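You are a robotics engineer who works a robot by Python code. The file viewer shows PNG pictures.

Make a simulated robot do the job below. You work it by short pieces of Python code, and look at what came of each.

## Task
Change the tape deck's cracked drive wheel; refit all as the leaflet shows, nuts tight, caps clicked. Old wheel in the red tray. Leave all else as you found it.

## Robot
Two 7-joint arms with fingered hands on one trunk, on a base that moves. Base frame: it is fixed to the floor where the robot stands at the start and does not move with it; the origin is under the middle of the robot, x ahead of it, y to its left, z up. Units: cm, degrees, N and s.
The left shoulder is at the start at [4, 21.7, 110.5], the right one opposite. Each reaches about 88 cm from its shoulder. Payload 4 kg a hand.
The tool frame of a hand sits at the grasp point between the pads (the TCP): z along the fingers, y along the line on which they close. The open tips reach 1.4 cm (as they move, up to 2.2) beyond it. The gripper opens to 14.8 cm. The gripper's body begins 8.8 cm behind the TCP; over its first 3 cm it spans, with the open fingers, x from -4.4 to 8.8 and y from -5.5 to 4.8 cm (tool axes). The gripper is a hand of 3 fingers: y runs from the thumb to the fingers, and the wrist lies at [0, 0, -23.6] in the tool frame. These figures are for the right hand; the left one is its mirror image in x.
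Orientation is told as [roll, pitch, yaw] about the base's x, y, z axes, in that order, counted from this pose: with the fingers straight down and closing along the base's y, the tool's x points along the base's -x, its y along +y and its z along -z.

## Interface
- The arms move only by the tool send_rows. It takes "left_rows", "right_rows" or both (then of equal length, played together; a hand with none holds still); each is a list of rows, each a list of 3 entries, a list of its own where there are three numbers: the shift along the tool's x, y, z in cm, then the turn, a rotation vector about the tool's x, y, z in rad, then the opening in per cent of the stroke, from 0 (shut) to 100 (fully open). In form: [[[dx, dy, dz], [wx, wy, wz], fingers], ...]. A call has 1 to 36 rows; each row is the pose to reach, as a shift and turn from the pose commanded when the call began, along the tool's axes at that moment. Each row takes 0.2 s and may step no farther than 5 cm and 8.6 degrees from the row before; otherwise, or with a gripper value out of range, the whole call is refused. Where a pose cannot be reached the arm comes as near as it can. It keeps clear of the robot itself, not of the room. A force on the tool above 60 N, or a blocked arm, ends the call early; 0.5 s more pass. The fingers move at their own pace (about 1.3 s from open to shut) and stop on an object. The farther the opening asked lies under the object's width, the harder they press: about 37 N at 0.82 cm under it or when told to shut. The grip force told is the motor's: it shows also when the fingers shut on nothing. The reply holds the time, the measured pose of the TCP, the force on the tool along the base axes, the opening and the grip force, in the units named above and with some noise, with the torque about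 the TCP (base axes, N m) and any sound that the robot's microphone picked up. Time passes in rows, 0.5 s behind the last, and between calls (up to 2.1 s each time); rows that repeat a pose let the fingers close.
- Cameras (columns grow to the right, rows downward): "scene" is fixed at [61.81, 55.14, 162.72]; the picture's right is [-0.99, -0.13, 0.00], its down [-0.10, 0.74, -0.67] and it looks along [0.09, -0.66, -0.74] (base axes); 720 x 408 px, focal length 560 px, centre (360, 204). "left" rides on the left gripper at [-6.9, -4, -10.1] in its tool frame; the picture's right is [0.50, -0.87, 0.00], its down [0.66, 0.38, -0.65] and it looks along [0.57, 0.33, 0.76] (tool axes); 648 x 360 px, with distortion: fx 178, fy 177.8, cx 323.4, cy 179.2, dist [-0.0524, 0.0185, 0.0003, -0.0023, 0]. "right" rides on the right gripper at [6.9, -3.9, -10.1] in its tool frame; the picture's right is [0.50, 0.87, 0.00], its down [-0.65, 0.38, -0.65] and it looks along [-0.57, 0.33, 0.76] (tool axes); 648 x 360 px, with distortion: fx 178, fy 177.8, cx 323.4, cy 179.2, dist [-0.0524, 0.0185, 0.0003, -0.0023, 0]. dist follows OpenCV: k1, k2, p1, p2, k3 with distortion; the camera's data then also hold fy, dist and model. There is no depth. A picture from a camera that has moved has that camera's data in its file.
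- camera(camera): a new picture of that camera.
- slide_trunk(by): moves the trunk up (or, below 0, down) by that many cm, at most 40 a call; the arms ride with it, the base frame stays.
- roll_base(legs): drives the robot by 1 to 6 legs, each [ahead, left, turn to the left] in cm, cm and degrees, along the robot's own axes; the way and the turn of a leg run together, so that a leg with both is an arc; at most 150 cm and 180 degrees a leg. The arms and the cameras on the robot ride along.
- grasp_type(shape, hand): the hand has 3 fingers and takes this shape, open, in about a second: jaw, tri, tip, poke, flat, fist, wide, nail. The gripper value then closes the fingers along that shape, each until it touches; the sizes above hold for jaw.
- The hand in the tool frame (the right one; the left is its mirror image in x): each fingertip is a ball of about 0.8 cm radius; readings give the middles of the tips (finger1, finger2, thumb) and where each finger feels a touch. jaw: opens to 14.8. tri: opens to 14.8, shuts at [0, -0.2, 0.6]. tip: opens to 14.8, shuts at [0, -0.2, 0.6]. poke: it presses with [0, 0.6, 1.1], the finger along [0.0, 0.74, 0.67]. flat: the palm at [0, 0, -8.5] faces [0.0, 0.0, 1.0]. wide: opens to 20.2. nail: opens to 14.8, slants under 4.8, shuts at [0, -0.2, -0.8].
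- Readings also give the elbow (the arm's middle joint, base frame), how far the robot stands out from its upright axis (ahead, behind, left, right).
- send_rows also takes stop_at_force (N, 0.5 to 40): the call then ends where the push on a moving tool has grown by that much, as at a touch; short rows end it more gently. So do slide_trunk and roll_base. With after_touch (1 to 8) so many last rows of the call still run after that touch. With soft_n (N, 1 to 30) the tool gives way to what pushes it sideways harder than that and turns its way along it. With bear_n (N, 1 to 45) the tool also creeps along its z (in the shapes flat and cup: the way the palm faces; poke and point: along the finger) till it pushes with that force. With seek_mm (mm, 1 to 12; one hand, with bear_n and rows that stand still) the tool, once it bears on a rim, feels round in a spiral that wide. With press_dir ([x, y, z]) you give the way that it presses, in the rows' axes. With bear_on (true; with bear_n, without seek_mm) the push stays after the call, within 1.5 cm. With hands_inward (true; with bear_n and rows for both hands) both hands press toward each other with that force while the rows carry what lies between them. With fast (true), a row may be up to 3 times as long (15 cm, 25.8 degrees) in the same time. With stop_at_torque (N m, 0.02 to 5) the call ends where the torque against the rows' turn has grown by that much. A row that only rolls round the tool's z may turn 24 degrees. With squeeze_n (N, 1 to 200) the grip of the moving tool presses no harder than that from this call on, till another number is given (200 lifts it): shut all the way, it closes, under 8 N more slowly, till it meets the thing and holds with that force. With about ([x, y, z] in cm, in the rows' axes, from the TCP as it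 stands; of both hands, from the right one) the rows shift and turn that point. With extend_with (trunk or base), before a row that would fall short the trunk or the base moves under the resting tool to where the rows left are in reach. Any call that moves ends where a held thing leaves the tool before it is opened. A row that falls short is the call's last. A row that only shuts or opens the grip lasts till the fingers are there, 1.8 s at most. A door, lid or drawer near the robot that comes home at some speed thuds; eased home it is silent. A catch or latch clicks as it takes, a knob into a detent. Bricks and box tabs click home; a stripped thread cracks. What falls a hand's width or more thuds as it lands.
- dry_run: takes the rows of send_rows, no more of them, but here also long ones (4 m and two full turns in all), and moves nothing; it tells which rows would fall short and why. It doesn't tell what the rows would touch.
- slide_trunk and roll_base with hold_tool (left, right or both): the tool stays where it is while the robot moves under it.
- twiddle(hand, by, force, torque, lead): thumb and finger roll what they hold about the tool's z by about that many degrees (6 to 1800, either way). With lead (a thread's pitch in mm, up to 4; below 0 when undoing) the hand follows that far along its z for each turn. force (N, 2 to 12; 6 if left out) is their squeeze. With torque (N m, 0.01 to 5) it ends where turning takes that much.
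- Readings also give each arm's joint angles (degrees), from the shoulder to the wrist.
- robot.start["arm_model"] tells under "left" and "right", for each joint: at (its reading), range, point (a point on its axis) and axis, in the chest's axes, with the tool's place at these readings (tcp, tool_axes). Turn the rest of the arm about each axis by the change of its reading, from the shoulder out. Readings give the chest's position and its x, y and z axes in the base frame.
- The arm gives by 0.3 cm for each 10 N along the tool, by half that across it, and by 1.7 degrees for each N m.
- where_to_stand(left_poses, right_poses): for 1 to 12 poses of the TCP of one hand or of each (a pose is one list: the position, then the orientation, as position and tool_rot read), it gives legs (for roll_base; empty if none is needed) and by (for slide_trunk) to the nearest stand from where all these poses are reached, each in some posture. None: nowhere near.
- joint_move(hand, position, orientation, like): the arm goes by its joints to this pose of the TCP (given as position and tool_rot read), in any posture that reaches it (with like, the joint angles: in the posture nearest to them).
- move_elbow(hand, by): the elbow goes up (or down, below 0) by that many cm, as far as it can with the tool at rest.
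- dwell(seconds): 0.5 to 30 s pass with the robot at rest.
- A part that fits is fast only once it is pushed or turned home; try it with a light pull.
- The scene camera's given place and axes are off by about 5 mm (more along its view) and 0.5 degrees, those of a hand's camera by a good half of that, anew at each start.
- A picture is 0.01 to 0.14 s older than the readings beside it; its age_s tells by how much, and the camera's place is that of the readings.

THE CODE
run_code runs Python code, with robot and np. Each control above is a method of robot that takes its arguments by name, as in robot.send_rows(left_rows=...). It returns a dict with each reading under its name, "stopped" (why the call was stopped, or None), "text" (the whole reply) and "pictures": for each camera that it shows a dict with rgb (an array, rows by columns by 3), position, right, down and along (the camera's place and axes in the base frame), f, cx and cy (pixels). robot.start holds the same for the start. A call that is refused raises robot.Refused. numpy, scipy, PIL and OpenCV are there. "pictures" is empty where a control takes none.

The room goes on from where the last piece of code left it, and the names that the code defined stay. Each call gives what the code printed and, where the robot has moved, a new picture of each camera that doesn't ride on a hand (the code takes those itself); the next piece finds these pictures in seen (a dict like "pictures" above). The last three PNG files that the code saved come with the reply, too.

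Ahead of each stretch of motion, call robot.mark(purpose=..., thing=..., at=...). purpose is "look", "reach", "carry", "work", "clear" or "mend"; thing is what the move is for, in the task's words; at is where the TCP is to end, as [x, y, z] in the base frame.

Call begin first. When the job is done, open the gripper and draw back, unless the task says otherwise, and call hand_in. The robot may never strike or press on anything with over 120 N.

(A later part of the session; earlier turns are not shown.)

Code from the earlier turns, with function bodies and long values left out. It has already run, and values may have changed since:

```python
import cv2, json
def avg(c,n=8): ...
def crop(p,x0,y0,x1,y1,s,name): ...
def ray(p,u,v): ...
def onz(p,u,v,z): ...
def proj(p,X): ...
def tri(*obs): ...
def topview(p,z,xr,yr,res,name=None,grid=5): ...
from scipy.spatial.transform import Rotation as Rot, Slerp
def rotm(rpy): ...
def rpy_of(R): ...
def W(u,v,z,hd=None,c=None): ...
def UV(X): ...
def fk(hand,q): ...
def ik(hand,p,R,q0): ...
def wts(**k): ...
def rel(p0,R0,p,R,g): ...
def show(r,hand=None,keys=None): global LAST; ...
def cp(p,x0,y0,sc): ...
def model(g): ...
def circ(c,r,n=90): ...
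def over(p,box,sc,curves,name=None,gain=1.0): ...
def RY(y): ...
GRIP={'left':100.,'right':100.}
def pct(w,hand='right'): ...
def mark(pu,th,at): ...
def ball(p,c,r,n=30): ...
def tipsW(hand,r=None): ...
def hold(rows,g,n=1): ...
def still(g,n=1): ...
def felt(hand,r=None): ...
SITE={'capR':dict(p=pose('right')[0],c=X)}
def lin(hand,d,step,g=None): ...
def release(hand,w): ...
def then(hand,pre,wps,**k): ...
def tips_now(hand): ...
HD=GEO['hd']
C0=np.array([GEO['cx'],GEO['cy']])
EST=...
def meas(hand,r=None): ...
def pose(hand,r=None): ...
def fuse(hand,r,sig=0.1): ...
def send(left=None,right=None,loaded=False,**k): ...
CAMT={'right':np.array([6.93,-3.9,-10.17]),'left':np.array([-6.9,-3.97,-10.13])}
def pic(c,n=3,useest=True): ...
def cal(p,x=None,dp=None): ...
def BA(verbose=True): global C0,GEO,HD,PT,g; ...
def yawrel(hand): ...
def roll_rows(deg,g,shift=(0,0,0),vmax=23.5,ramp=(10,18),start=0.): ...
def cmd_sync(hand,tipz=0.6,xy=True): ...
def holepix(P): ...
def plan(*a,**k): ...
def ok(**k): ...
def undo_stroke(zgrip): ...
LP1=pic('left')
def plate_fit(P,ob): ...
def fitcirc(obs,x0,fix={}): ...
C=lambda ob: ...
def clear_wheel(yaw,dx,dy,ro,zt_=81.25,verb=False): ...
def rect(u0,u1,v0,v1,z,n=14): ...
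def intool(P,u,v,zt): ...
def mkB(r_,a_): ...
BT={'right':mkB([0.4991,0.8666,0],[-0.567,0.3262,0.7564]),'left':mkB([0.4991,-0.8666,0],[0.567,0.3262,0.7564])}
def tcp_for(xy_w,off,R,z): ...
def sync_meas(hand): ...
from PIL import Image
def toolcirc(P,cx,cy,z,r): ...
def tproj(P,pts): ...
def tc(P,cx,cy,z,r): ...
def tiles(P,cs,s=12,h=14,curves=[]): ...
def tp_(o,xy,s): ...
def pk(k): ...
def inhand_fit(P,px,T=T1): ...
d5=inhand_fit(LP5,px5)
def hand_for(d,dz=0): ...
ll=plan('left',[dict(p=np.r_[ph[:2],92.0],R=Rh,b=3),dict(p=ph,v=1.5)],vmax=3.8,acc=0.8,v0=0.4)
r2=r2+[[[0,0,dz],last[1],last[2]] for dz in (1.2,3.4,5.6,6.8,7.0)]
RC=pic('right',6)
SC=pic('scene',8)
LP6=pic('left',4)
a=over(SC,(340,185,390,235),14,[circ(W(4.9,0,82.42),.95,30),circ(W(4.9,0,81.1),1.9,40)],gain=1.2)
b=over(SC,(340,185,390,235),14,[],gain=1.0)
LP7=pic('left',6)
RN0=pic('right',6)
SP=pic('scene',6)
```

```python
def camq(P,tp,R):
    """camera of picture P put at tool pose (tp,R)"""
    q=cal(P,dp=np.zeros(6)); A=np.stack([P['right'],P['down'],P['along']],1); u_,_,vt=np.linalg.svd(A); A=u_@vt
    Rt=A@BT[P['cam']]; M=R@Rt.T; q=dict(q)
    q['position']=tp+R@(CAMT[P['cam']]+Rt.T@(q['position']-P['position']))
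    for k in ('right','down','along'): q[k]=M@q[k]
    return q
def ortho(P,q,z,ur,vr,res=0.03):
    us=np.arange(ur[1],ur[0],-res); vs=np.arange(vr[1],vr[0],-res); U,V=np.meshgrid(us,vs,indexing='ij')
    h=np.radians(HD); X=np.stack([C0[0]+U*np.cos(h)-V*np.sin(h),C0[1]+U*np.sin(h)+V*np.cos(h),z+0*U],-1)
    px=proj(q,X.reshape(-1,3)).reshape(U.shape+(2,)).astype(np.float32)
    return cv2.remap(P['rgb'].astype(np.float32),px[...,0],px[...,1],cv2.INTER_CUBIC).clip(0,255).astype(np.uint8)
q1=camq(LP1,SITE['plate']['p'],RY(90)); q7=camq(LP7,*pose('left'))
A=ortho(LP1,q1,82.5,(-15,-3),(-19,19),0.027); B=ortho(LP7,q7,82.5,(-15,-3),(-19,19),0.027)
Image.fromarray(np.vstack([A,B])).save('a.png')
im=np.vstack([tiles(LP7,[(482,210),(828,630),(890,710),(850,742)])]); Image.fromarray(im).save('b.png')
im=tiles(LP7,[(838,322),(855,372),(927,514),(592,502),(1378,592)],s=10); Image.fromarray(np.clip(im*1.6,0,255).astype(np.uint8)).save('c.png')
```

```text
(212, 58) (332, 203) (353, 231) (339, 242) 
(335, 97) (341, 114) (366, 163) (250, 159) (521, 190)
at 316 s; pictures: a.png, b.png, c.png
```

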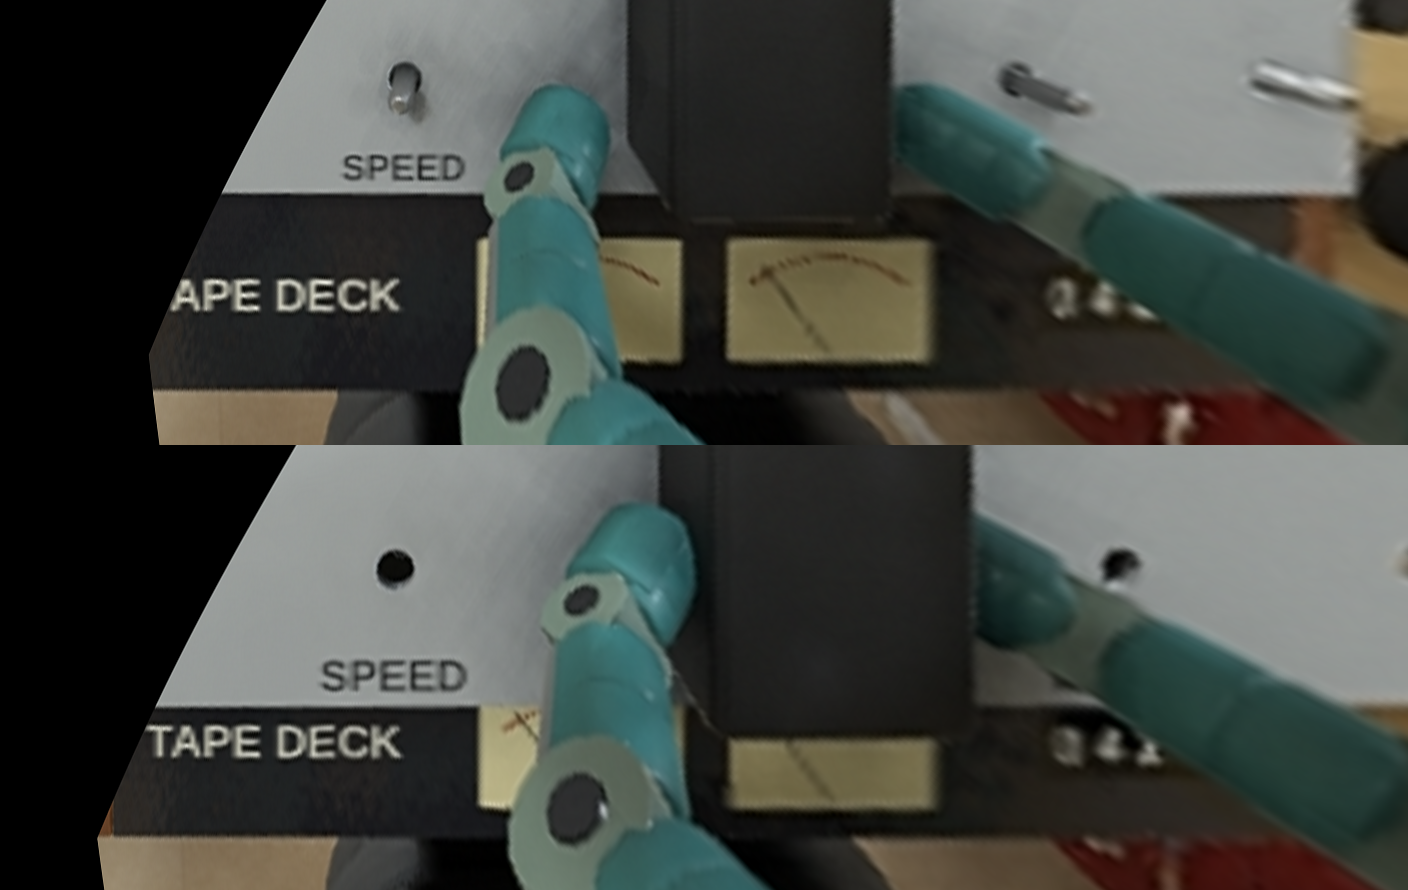

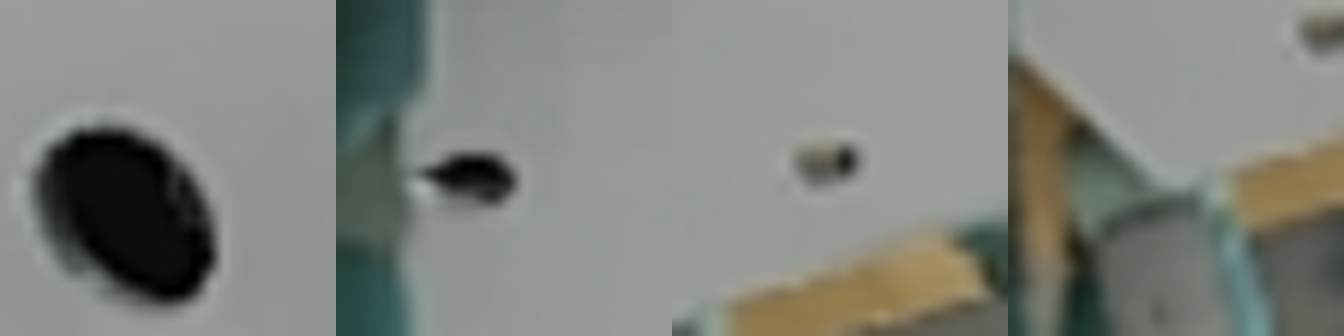

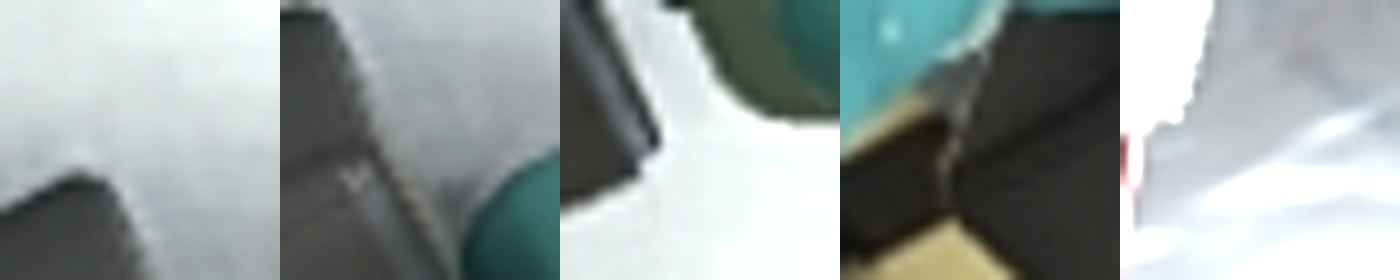

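```python
k7=dict(speed=(122,213),level=(134,178),studR=(155,162),FR=(158,196),bBLb=(93,174),bBL=(74,178),bBR=(101,167),bFL=(106,190),BR=(62,122))
d7=inhand_fit(LP7,pk(k7))
pl,Rl=pose('left')
def plate_pts(d,pl,Rl):
    Rd=Rot.from_rotvec(np.radians(d[3:])).as_matrix()
    for n,(u,v) in dict(studL=(-5.01,14.62),speed=(-5.01,8.02),level=(-5.01,-8.02),studR=(-5.01,-14.62),spL=(6.14,8.55),spR=(6.14,-8.55)).items():
        T=RY(90).T@(W(u,v,82.9)-SITE['plate']['p']); X=pl+Rl@(Rd@T+d[:3]); print(n,(UV(X)-[u,v,82.9]).round(2))
plate_pts(d7,pl,Rl)
q7b=camq(LP7,pl,Rl)
A=ortho(LP1,q1,82.9,(-10,-2),(-19,19),0.027); B=ortho(LP7,q7b,82.9+2.35,(-10,-2),(-19,19),0.027)
# right camera check
qr=cal(RN0); c=cp(RN0,0,0,2.2)
print('stud hole by right cam',UV(onz(qr,*c(1241,481)[1:],85.25)),'corner',UV(onz(qr,*c(1118,433)[1:],85.25)),'BR',UV(onz(qr,*c(1070,683)[1:],85.25)))
Image.fromarray(np.vstack([A,B])).save('a.png')
```

```text
d(tool) [ 0.07  0.62 -0.15 -2.51  0.04 -0.49] sd [0.01 0.01 0.02 0.1  0.08 0.05] rms 0.45
studL [-0.03 -0.01  2.4 ]
speed [-0.03 -0.01  2.38]
level [-0.04 -0.01  2.34]
studR [-0.04 -0.01  2.32]
spL [-0.03 -0.01  2.32]
spR [-0.04 -0.01  2.27]
stud hole by right cam [ -5.17 -14.46  85.25] corner [ -8.09 -16.71  85.25] BR [ 11.63 -16.84  85.25]
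at 316 s; pictures: a.png
```

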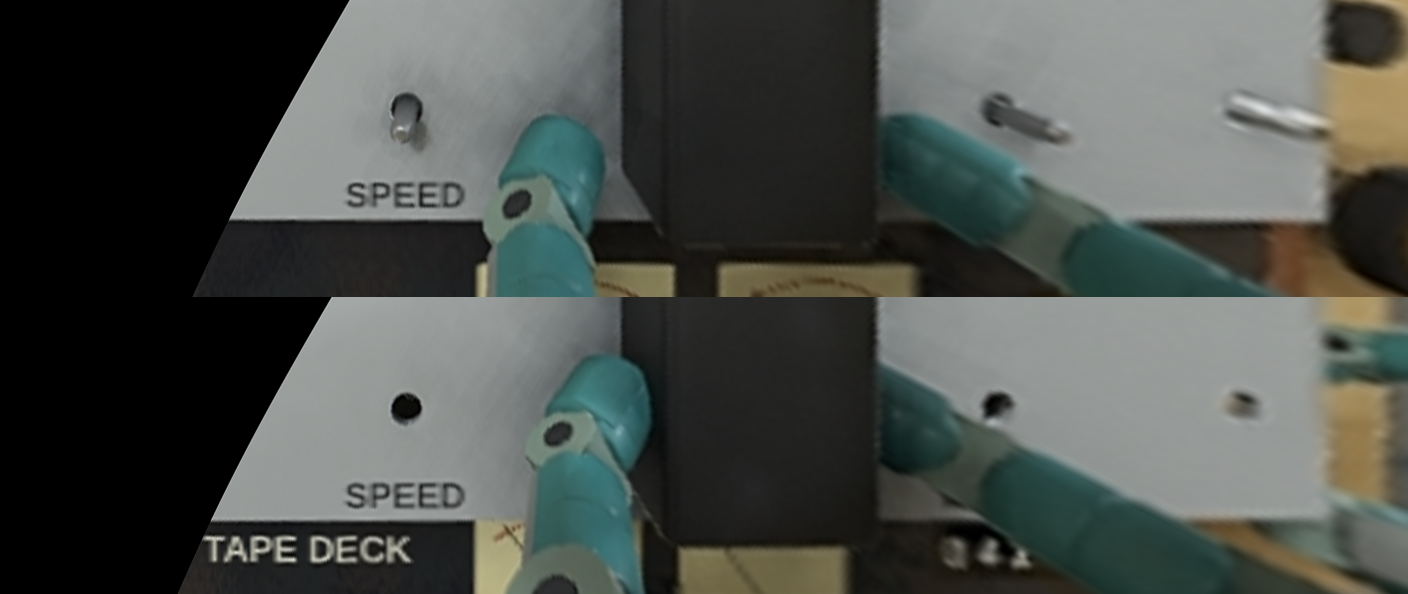

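```python
pl,Rl=pose('left')
du=W(0.03,-0.04,0)-W(0,0,0)
mark('carry','top plate',pl+du-[0,0,2.4])
rows=[rel(pl,Rl,pl+du-[0,0,dz],Rl,0) for dz in (0.25,0.5,0.75,1.0,1.3,1.6,1.9,2.15,2.35,2.5)]
r=send(left=rows,stop_at_force=3.5,loaded=True)
LP8=pic('left',6); RN1=pic('right',6)
Image.fromarray(over(LP8,(60,0,556,280),2.9,[])).save('a.png')
Image.fromarray(over(RN1,(400,100,648,360),4,[],gain=1.1)).save('b.png')
```

```text
t=319.1 | STOPPED: stopped in row 10 (left hand): the force on the tool changed by as much as was asked; the commanded pose now lies on the row's line, as far along as the tool got | left pos [64.49, -13.62, 84.84] uv [-2.490e+00 -4.000e-02  8.484e+01] rot [-2.1, -0.4, 74.1] F [-0.6, 0.3, -4.6] M [-0.01, 0.1, 0.01] w 5.17 gf 37.0 | left_touch: [[-2.33, 1.59, 0.47], [2.25, 1.48, 0.51], [-0.02, -2.71, 0.42]] | left joints allow a turn about the tool's z of: [230.0, -140.0] | stopped in row 10 (left hand): the force on the tool changed by as much as was asked; the commanded pose now lies on the row's line, as far along as the tool got
   est left [ 64.54 -13.6   84.84] [-2.450e+00 -1.000e-02  8.484e+01] rot [-2.17 -0.19 73.96] resid [-0.05 -0.02  0.19]
at 319 s; pictures: scene, a.png, b.png
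```

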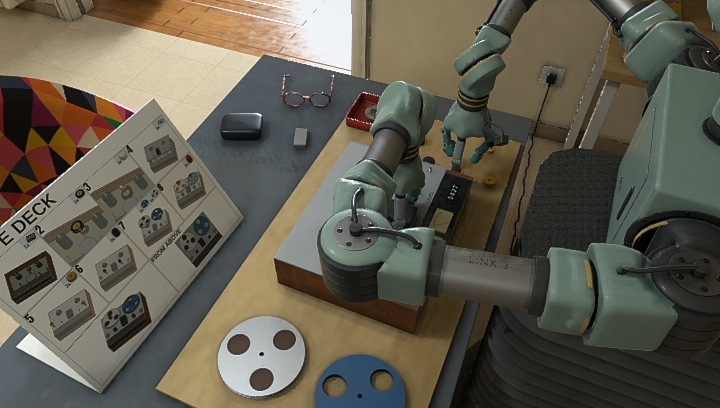

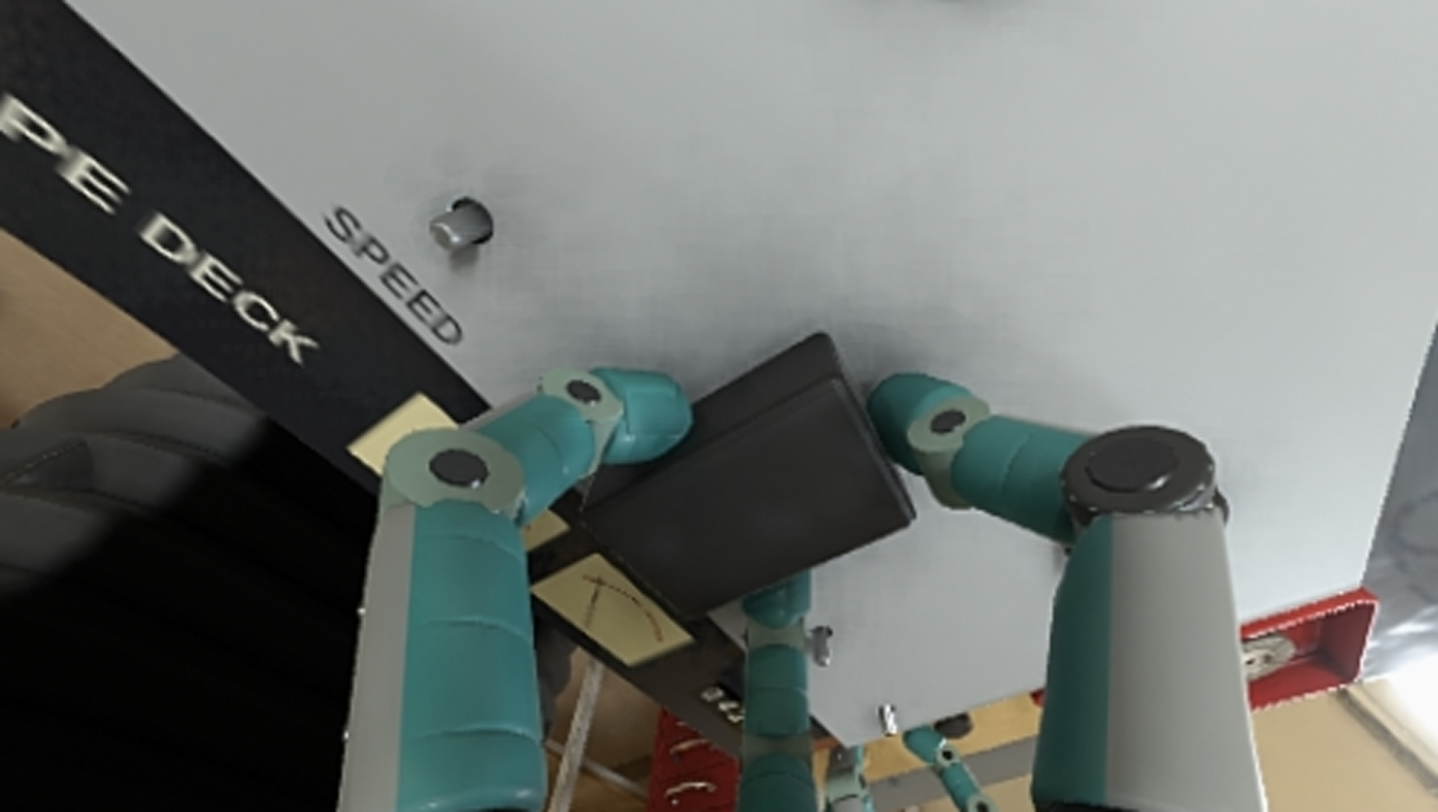

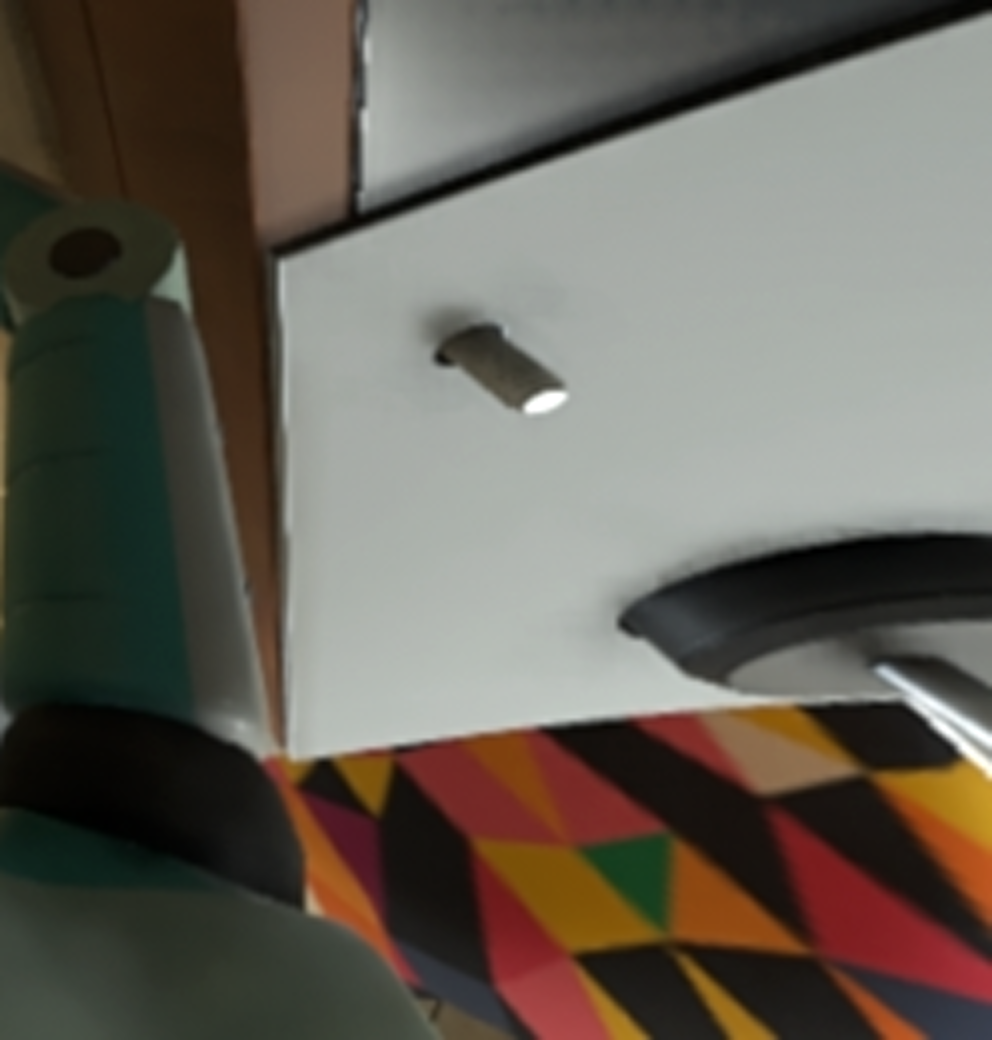

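```python
p0,R0=pose('right')
a=intool(RN1,323.9,140.5,p0[2]-75.6); print(a)
Image.fromarray(over(RN1,(292,110,352,170),14,[tc(RN1,a[0],a[1],a[2],1.3),tc(RN1,a[0],a[1],a[2]+1.3,1.3),tc(RN1,a[0],a[1],a[2],.3)],gain=1.2)).save('a.png')
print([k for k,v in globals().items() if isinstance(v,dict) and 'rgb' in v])
```

```text
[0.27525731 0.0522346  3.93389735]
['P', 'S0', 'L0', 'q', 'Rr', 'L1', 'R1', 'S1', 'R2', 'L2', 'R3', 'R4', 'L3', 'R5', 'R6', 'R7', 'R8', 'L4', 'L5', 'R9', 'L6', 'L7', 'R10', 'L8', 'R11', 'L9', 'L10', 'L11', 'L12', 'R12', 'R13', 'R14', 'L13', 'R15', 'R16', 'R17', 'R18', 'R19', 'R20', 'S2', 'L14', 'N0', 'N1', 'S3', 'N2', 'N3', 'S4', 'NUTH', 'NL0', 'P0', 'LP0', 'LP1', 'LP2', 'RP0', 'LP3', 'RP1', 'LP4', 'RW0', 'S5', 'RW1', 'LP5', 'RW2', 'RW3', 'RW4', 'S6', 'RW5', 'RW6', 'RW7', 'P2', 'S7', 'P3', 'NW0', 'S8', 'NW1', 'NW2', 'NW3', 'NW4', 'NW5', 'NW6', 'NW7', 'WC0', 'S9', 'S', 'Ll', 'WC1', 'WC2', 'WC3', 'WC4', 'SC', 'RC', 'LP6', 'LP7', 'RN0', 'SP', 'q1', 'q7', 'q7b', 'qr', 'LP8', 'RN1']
at 319 s; pictures: a.png
```

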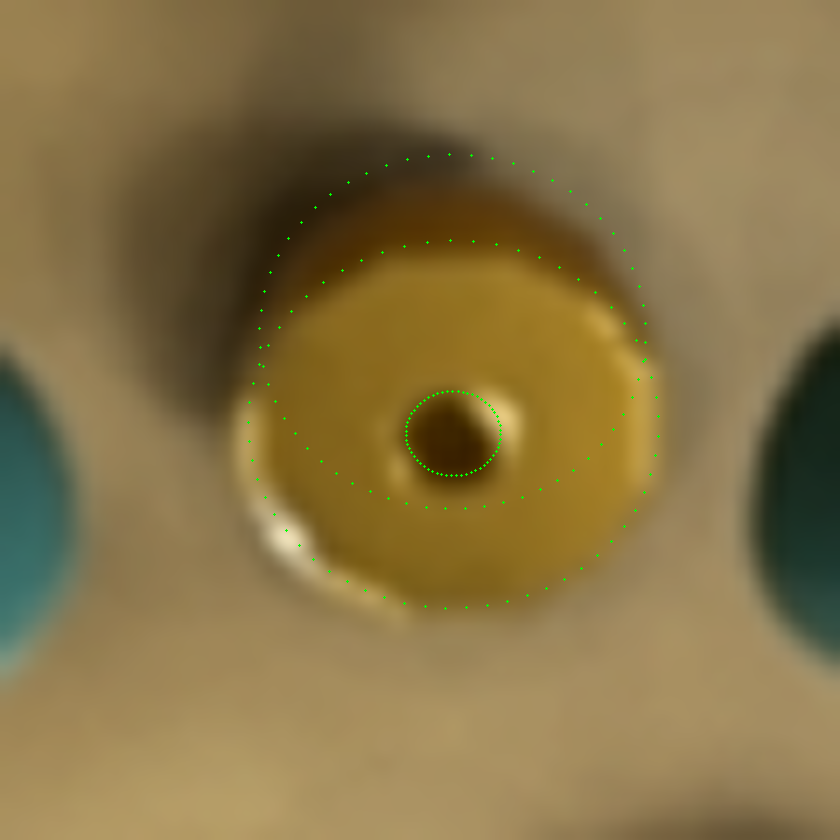

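```python
o1=cp(RN1,292,110,14)(450,439); o2=cp(RC,160,100,4.4)(709,68)
X,e=tri((cal(RN1),)+o1[1:],(cal(RC),)+o2[1:]); print(UV(X),e, (R0.T@(X-p0)).round(2))
for z in (75.4,75.5,75.6): print(z,intool(RN1,*o1[1:],p0[2]-z).round(2),UV(onz(cal(RN1),*o1[1:],z)),UV(onz(cal(RC),*o2[1:],z)))
print(UV(p0),UV(meas('right')[0]))
o1=cp(RN0,0,0,2.2)(591,141); o2=cp(RC,160,100,4.4)(958,99)
X2,e=tri((cal(RN0),)+o1[1:],(cal(RC),)+o2[1:]); print('nutL',UV(X2),e)
```

```text
[ -8.99 -24.35  75.3 ] [0.03, 0.03] [0.16 0.15 4.23]
75.4 [0.14 0.1  4.13] [ -9.06 -24.33  75.4 ] [ -8.96 -24.36  75.4 ]
75.5 [0.19 0.08 4.03] [ -9.11 -24.31  75.5 ] [ -8.96 -24.4   75.5 ]
75.6 [0.23 0.05 3.93] [ -9.16 -24.28  75.6 ] [ -8.95 -24.43  75.6 ]
[ -9.04 -24.56  79.53] [ -9.14 -24.68  79.57]
nutL [-16.18 -24.65  75.22] [0.02, 0.02]
at 319 s; pictures: none, as the robot has not moved
```

```python
cmd_sync('left',xy=False)
pl,Rl=pose('left'); print(UV(pl))
pre=still(pct(7.6,'left'),3)
park=W(-9.5,36.5,87)
ll=then('left',pre,[dict(p=np.r_[pl[:2],91],v=3.0,b=2.5),dict(p=W(-7,24,91),R=RY(35),g=pct(10,'left')),dict(p=park,R=RY(5),g=pct(16.6,'left'))],vend=0.6)
print(len(ll))
p0,R0=pose('right')
tgt=p0+R0@np.array([0.15,0.11,0]); tgt[2]=75.76
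rr=plan('right',[dict(p=np.r_[tgt[:2],78.6],b=0.5),dict(p=tgt)],vmax=1.0,vend=0.3)
rr=still(GRIP['right'],len(ll)-len(rr))+rr
ok(left=ll,right=rr)
mark('reach','brass nut',tgt)
r=send(left=ll,right=rr)
RN2=pic('right',4)
r=send(right=still(0),squeeze_n=16); X=felt('right')
RN3=pic('right',4)
im=np.hstack([over(P,(282,125,362,205),9,[],gain=1.3) for P in (RN2,RN3)]); Image.fromarray(im).save('a.png')
```

```text
[-2.450e+00 -1.000e-02  8.483e+01]
20
t=325.4 | left pos [67.57, 23.46, 87.2] uv [-9.46 36.51 87.2 ] rot [0.2, 0.2, -10.7] F [-0.7, -0.2, 0.4] M [-0.03, 0.0, 0.02] w 16.36 gf 0.0 | right pos [51.65, -35.25, 75.75] uv [ -9.07 -24.32  75.75] rot [0.0, 0.0, -75.4] F [-1.6, -0.5, 0.3] M [0.01, 0.02, -0.02] w 3.95 gf 0.0 | left joints allow a turn about the tool's z of: [100.0, -250.0] | right joints allow a turn about the tool's z of: [360.0, -30.0]
   est left [67.54 23.46 87.05] [-9.48 36.5  87.05] rot [  0.05   0.05 -10.58] resid [0.04 0.   0.2 ]
   est right [ 51.68 -35.3   75.76] [ -9.03 -24.36  75.76] rot [-5.000e-02  0.000e+00 -7.551e+01] resid [-0.04  0.07 -0.01]
t=326.7 | right pos [51.65, -35.28, 75.73] uv [ -9.06 -24.35  75.73] rot [0.0, 0.0, -75.4] F [0.8, -0.3, 0.4] M [0.01, -0.01, 0.0] w 1.99 gf 10.9 | left_mean force: [0.25, -0.1, -0.3] | right_mean force: [-0.2, -0.07, 0.33] | right_touch: [[1.18, 0.58, 0.57], [-1.12, 0.59, 0.58], [-0.02, -1.22, 0.56]] | right joints allow a turn about the tool's z of: [360.0, -30.0]
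   est right [ 51.67 -35.3   75.75] [ -9.04 -24.36  75.75] rot [-4.000e-02  0.000e+00 -7.548e+01] resid [-0.03  0.02 -0.03]
tips [[1.53, 0.98, 0.66], [-1.58, 0.85, 0.7], [-0.02, -1.89, 0.56]] centre(tool) [ 0.02 -0.06] dia 2.07 world [ 51.59 -35.28  75.09] uv [ -9.12 -24.36  75.09]
at 327 s; pictures: scene, a.png
```

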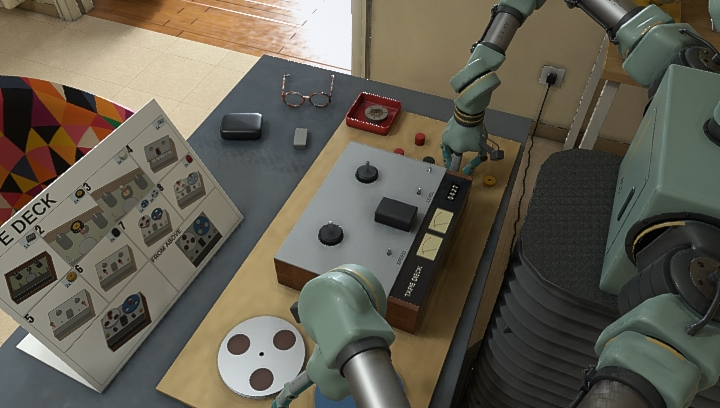

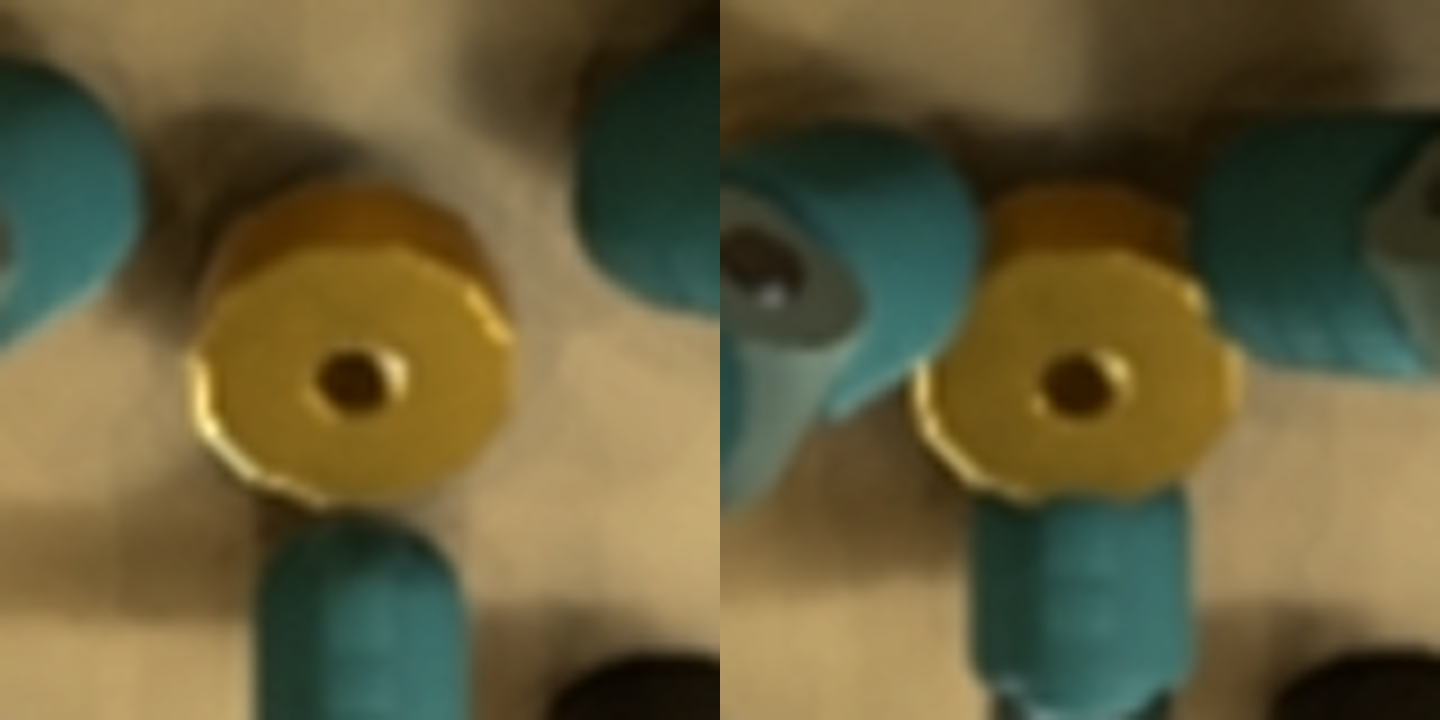

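```python
p0,R0=pose('right')
stR=np.array([58.12,-26.97,0])
hov=np.r_[stR[:2],88.3]
rows=plan('right',[dict(p=p0+[0,0,11.8],v=3.2,b=4),dict(p=hov,R=RY(300))],vmax=3.2)
print(np.array([UV(p0+R0@np.array(r_[0])) for r_ in rows]).round(1).tolist()); ok(right=rows)
mark('carry','brass nut',np.r_[stR[:2],84.8])
r=send(right=rows); X=felt('right')
RN4=pic('right',6)
Image.fromarray(over(RN4,(282,115,362,195),12,[],gain=1.2)).save('a.png')
```

```text
[[-9.0, -24.4, 76.8], [-9.0, -24.4, 79.0], [-9.0, -24.4, 81.9], [-9.0, -24.3, 84.7], [-8.7, -23.6, 86.4], [-8.2, -22.3, 87.5], [-7.2, -19.9, 87.9], [-6.2, -17.3, 88.1], [-5.4, -15.4, 88.2], [-5.1, -14.6, 88.3]]
t=329.2 | right pos [58.17, -26.87, 88.49] uv [ -5.03 -14.5   88.49] rot [-0.1, 0.0, -75.4] F [-1.7, 0.1, -0.4] M [-0.02, -0.01, 0.03] w 2.01 gf 11.4 | right_touch: [[1.2, 0.58, 0.55], [-1.29, 0.66, 0.59], [0.02, -1.37, 0.59]] | right joints allow a turn about the tool's z of: [360.0, -10.0]
   est right [ 58.13 -26.95  88.33] [ -5.05 -14.59  88.33] rot [-2.00e-02 -0.00e+00 -7.55e+01] resid [0.05 0.1  0.19]
tips [[1.57, 0.82, 0.6], [-1.58, 0.85, 0.7], [-0.02, -1.89, 0.56]] centre(tool) [-0.01 -0.07] dia 2.04 world [ 58.1  -26.9   87.87] uv [ -5.09 -14.55  87.87]
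at 329 s; pictures: scene, a.png
```

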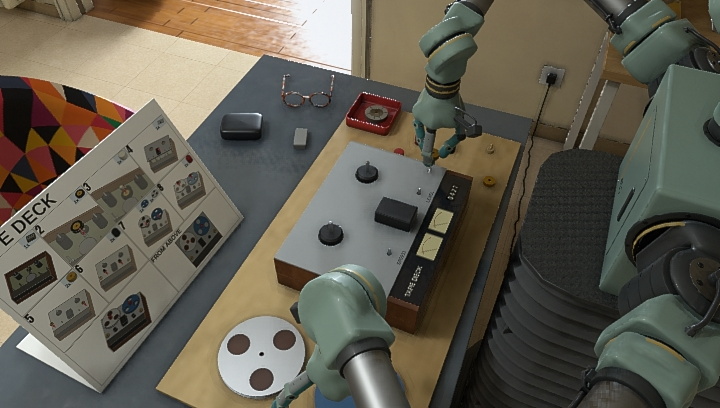

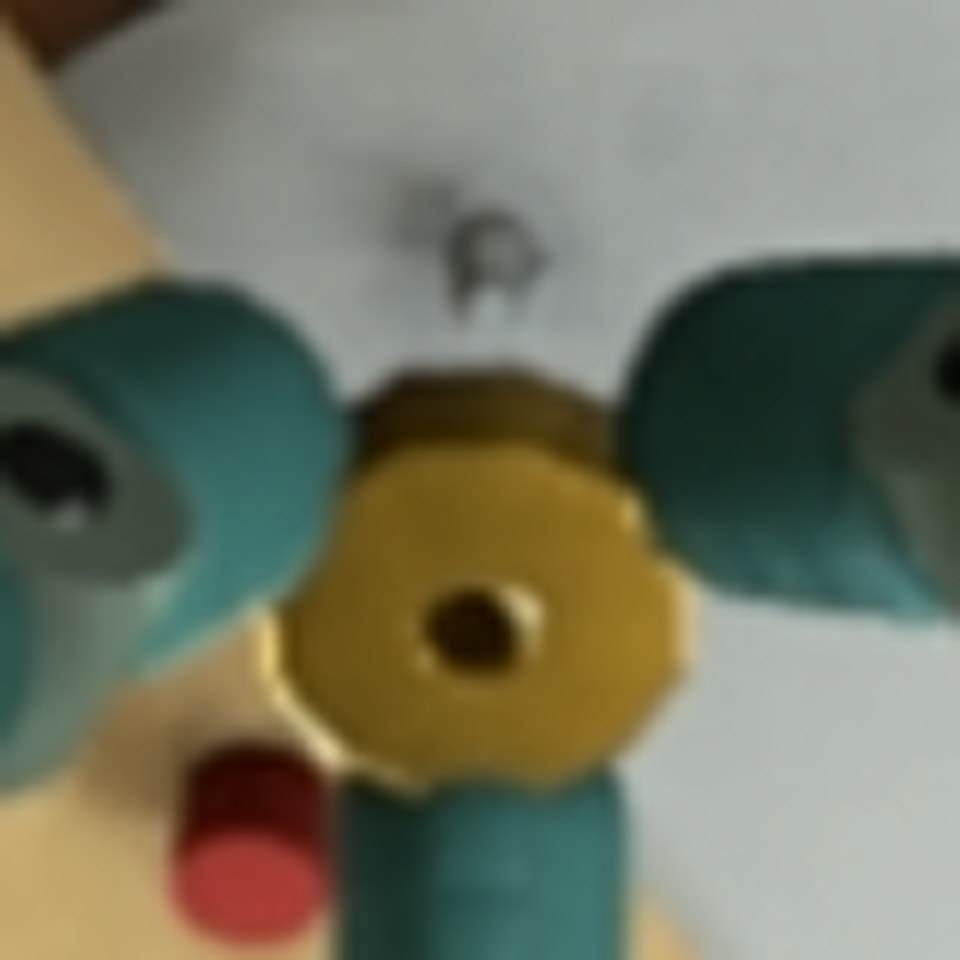

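```python
c=cp(RN4,282,115,12)
for z in (0.3,0.4,0.5): print('nut',intool(*c(477,633),z).round(2))
for z in (5.4,5.5,5.6): print('base',intool(*c(490,253),z).round(2))
print('top',intool(*c(488,315),4.35).round(2))
# stud top by triangulation with the side view
X,e=tri((cal(RN1),)+cp(RN1,400,100,4)(545,401)[1:],(cal(RN4),)+c(488,315)[1:]); print(UV(X),e,UV(onz(cal(RN1),*cp(RN1,400,100,4)(545,401)[1:],84.05)),UV(onz(cal(RN1),*cp(RN1,400,100,4)(472,345)[1:],82.9)))
print(UV(pose('right')[0]),UV(meas('right')[0]))
```

```text
nut [-0.03 -0.01  0.3 ]
nut [-0.1   0.02  0.4 ]
nut [-0.16  0.06  0.5 ]
base [-0.03  0.06  5.4 ]
base [-0.07  0.08  5.5 ]
base [-0.12  0.11  5.6 ]
top [-0.02  0.04  4.35]
[ -5.09 -14.51  84.1 ] [0.01, 0.01] [ -5.02 -14.46  84.05] [ -4.84 -14.37  82.9 ]
[ -5.05 -14.59  88.33] [ -5.03 -14.5   88.49]
at 329 s; pictures: none, as the robot has not moved
```

```python
p0,R0=pose('right')
p1=p0+R0@np.array([0.0,0.06,0])
mark('carry','brass nut',np.r_[p1[:2],84.8])
rows=[rel(p0,R0,np.r_[p1[:2],z],R0,0) for z in (87.8,87.3,86.8,86.3,85.9,85.6,85.35,85.1,84.9,84.7,84.55)]
r=send(right=rows,stop_at_force=3); X=felt('right')
RN5=pic('right',5)
im=np.hstack([over(P,(282,125,362,205),9,[],gain=1.3) for P in (RN4,RN5)]); Image.fromarray(im).save('a.png')
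```

```text
t=332.2 | STOPPED: stopped in row 11 (right hand): the force on the tool changed by as much as was asked; the commanded pose now lies on the row's line, as far along as the tool got | right pos [58.12, -27.03, 84.86] uv [ -5.04 -14.66  84.86] rot [-0.1, 0.1, -75.4] F [-0.6, 3.3, 0.4] M [-0.03, 0.02, 0.01] w 2.04 gf 16.4 | right_touch: [[1.15, 0.58, 0.55], [-1.17, 0.53, 0.52], [0.0, -1.36, 0.56]] | right joints allow a turn about the tool's z of: [360.0, -20.0] | stopped in row 11 (right hand): the force on the tool changed by as much as was asked; the commanded pose now lies on the row's line, as far along as the tool got
   est right [ 58.19 -26.94  84.86] [ -5.   -14.56  84.86] rot [-2.00e-02 -0.00e+00 -7.55e+01] resid [-0.07 -0.09  0.31]
tips [[1.57, 0.82, 0.6], [-1.63, 0.91, 0.52], [-0.02, -1.89, 0.56]] centre(tool) [-0.06 -0.05] dia 2.09 world [ 58.09 -27.1   84.3 ] uv [ -5.05 -14.74  84.3 ]
at 332 s; pictures: scene, a.png
```

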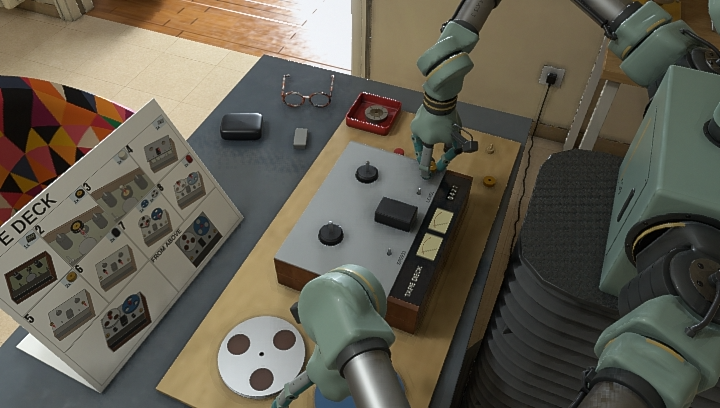

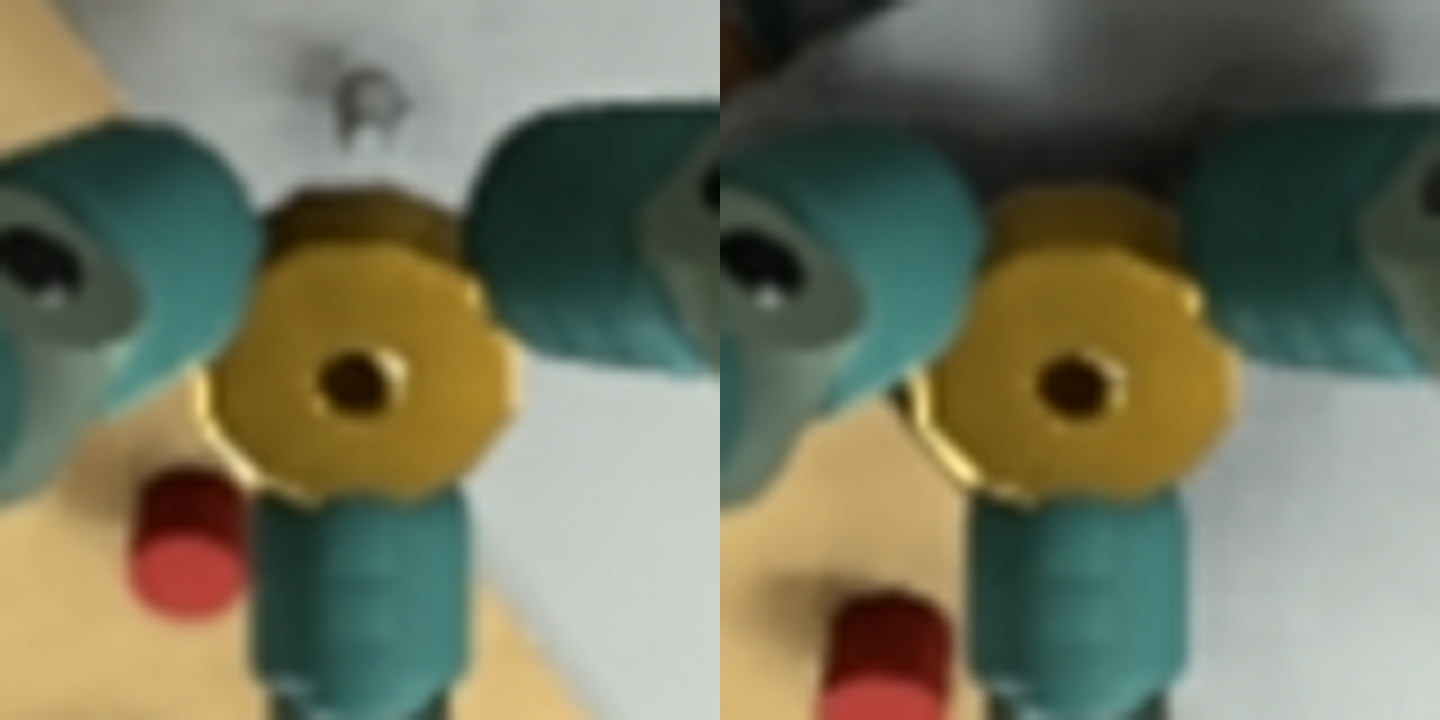

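```python
p0,R0=pose('right')
rows=roll_rows(-315,0); ok(right=rows)
mark('work','brass nut',np.r_[p0[:2],84.5])
r=send(right=rows,bear_n=3,stop_at_torque=0.25); X=felt('right')
RN6=pic('right',5)
im=np.hstack([over(P,(282,125,362,205),9,[],gain=1.3) for P in (RN5,RN6)]); Image.fromarray(im).save('a.png')
print(r['text'][:300])
```

```text
t=336.2 | right pos [58.11, -26.95, 84.71] uv [ -5.07 -14.59  84.71] rot [0.1, 0.1, -30.6] F [-1.4, 2.3, 3.1] M [-0.02, 0.02, 0.02] w 2.04 gf 16.6 | right_touch: [[1.24, 0.65, 0.58], [-1.19, 0.54, 0.43], [0.03, -1.34, 0.56]] | right joints allow a turn about the tool's z of: [50.0, -330.0]
   est right [ 58.18 -26.94  84.71] [ -5.   -14.56  84.71] rot [-2.00e-02  2.00e-02 -3.05e+01] resid [-0.08 -0.01 -0.15]
tips [[1.57, 0.82, 0.6], [-1.48, 1.01, 0.56], [-0.04, -1.71, 0.64]] centre(tool) [-0.01  0.05] dia 1.92 world [ 58.14 -26.91  84.11] uv [ -5.05 -14.55  84.11]
time_s: 336.2
left_position: [67.66, 23.58, 87.07]
left_tool_rot: [0.1, 0.2, -10.7]
left_wrist_force: [0.0, 0.2, 0.2]
left_moment: [-0.03, 0.01, 0.0]
left_width: 16.36
left_gripper_force: 0.0
left_shape: wide
left_fingertips: [[-7.88, 4.51, 0.14], [7.81, 4.49, 0.02], [0.03, -9.1, 0.13]]
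left_joint a
at 336 s; pictures: scene, a.png
```

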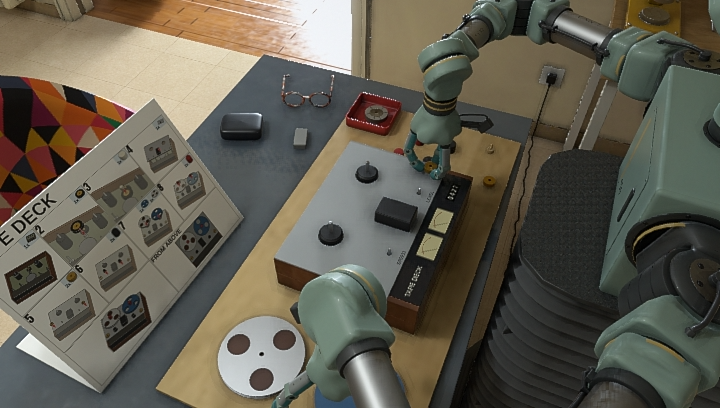

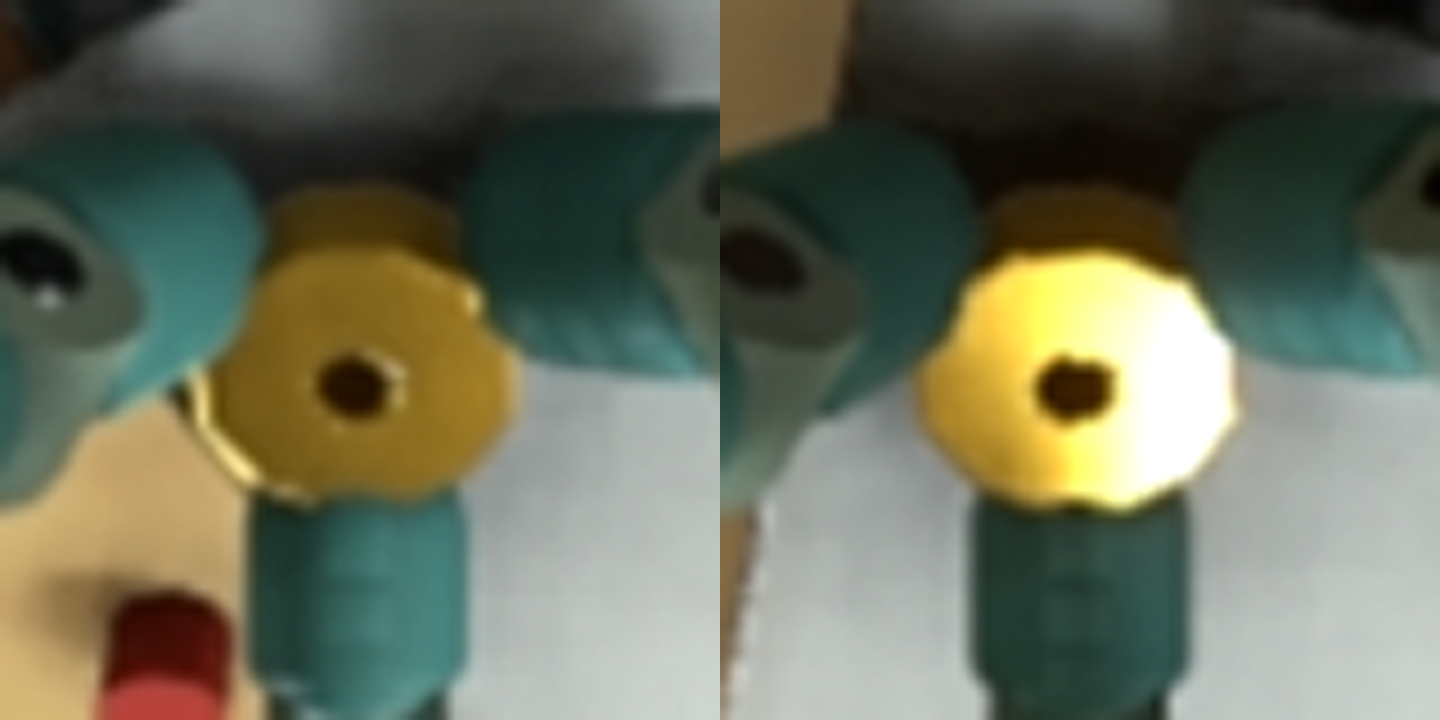

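```python
def yawrel(hand='right'):
    y=(rpy_of(pose(hand)[1])[2]-HD+40)%360-40; return y
def rewind(xy,z,to=300,wopen=3.7):
    cmd_sync('right',xy=False); p0,R0=pose('right'); y=yawrel(); sh=R0.T@(np.r_[xy[:2],z]-p0); g=pct(wopen)
    rows=still(g)+[[[float(x) for x in sh],[0,0,float(-np.radians(8))],g]]+roll_rows(to-y-8,g,shift=sh,start=8.,ramp=(16,))
    rows=hold(rows,0); print('rewind from',round(y),'shift',sh.round(2)); ok(right=rows)
    r=send(right=rows); felt('right'); return r
def stroke(deg=-315,tq=0.25,**k):
    rows=roll_rows(deg,0,**k); r=send(right=rows,bear_n=3,stop_at_torque=tq); 
    if r.get('stopped'):
        EST['right']['R']=meas('right')[1]
    return r
stR=np.array([58.17,-26.93,0])
r=rewind(stR,84.68); r=stroke()
RN7=pic('right',3)
if not r.get('stopped'):
    r=rewind(stR,84.62); r=stroke()
RN8=pic('right',3)
im=np.hstack([over(P,(282,125,362,205),6,[],gain=1.0) for P in (RN6,RN7,RN8)]); Image.fromarray(im).save('a.png')
```

```text
rewind from -15 shift [ 0.02  0.   -0.05]
t=342.2 | right pos [58.12, -26.95, 84.6] uv [ -5.06 -14.59  84.6 ] rot [0.0, 0.0, -75.8] F [0.2, 0.4, 0.0] M [0.01, 0.01, -0.04] w 2.13 gf 11.1 | right_touch: [[1.17, 0.64, 0.58], [-1.13, 0.57, 0.44], [-0.01, -1.3, 0.59]] | right joints allow a turn about the tool's z of: [360.0, -20.0]
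   est right [ 58.16 -26.93  84.67] [ -5.03 -14.56  84.67] rot [-2.00e-02 -0.00e+00 -7.56e+01] resid [-0.05 -0.02 -0.08]
tips [[1.46, 0.94, 0.62], [-1.48, 1.01, 0.56], [-0.01, -1.79, 0.61]] centre(tool) [-0.03 -0.02] dia 1.95 world [ 58.11 -26.99  84.  ] uv [ -5.06 -14.62  84.  ]
t=346.4 | right pos [58.25, -26.84, 84.56] uv [ -4.97 -14.45  84.56] rot [0.0, 0.1, -30.9] F [1.1, 1.6, 2.2] M [-0.01, 0.04, 0.08] w 2.17 gf 16.1 | right_touch: [[1.13, 0.57, 0.56], [-1.04, 0.61, 0.57], [-0.07, -1.35, 0.61]] | right joints allow a turn about the tool's z of: [50.0, -330.0]
   est right [ 58.18 -26.92  84.56] [ -5.02 -14.54  84.56] rot [-1.000e-02  3.000e-02 -3.068e+01] resid [ 0.09  0.09 -0.11]
rewind from -15 shift [-0.   -0.01 -0.29]
t=352.3 | right pos [58.28, -26.84, 84.5] uv [ -4.94 -14.44  84.5 ] rot [0.0, -0.2, -75.4] F [1.6, 0.7, 0.4] M [-0.02, -0.02, 0.0] w 2.22 gf 15.8 | right_touch: [[1.21, 0.42, 0.47], [-1.09, 0.53, 0.58], [-0.03, -1.23, 0.53]] | right joints allow a turn about the tool's z of: [360.0, -20.0]
   est right [ 58.19 -26.92  84.6 ] [ -5.01 -14.54  84.6 ] rot [-2.00e-02 -4.00e-02 -7.55e+01] resid [ 0.11  0.09 -0.12]
tips [[1.45, 0.87, 0.55], [-1.52, 0.89, 0.58], [-0.04, -1.82, 0.51]] centre(tool) [-0.04 -0.06] dia 1.92 world [ 58.23 -26.9   83.95] uv [ -4.97 -14.51  83.95]
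t=356.4 | right pos [58.33, -26.81, 84.48] uv [ -4.9  -14.4   84.48] rot [0.2, 0.2, -30.8] F [0.8, 1.7, 4.3] M [0.03, -0.07, 0.07] w 2.22 gf 15.8 | right_touch: [[1.25, 0.37, 0.76], [-1.14, 0.56, 0.83], [0.02, -1.38, 0.53]] | right joints allow a turn about the tool's z of: [50.0, -330.0]
   est right [ 58.19 -26.91  84.48] [ -5.   -14.53  84.48] rot [-4.00e-02 -1.00e-02 -3.05e+01] resid [ 0.14  0.11 -0.12]
at 356 s; pictures: scene, a.png
```

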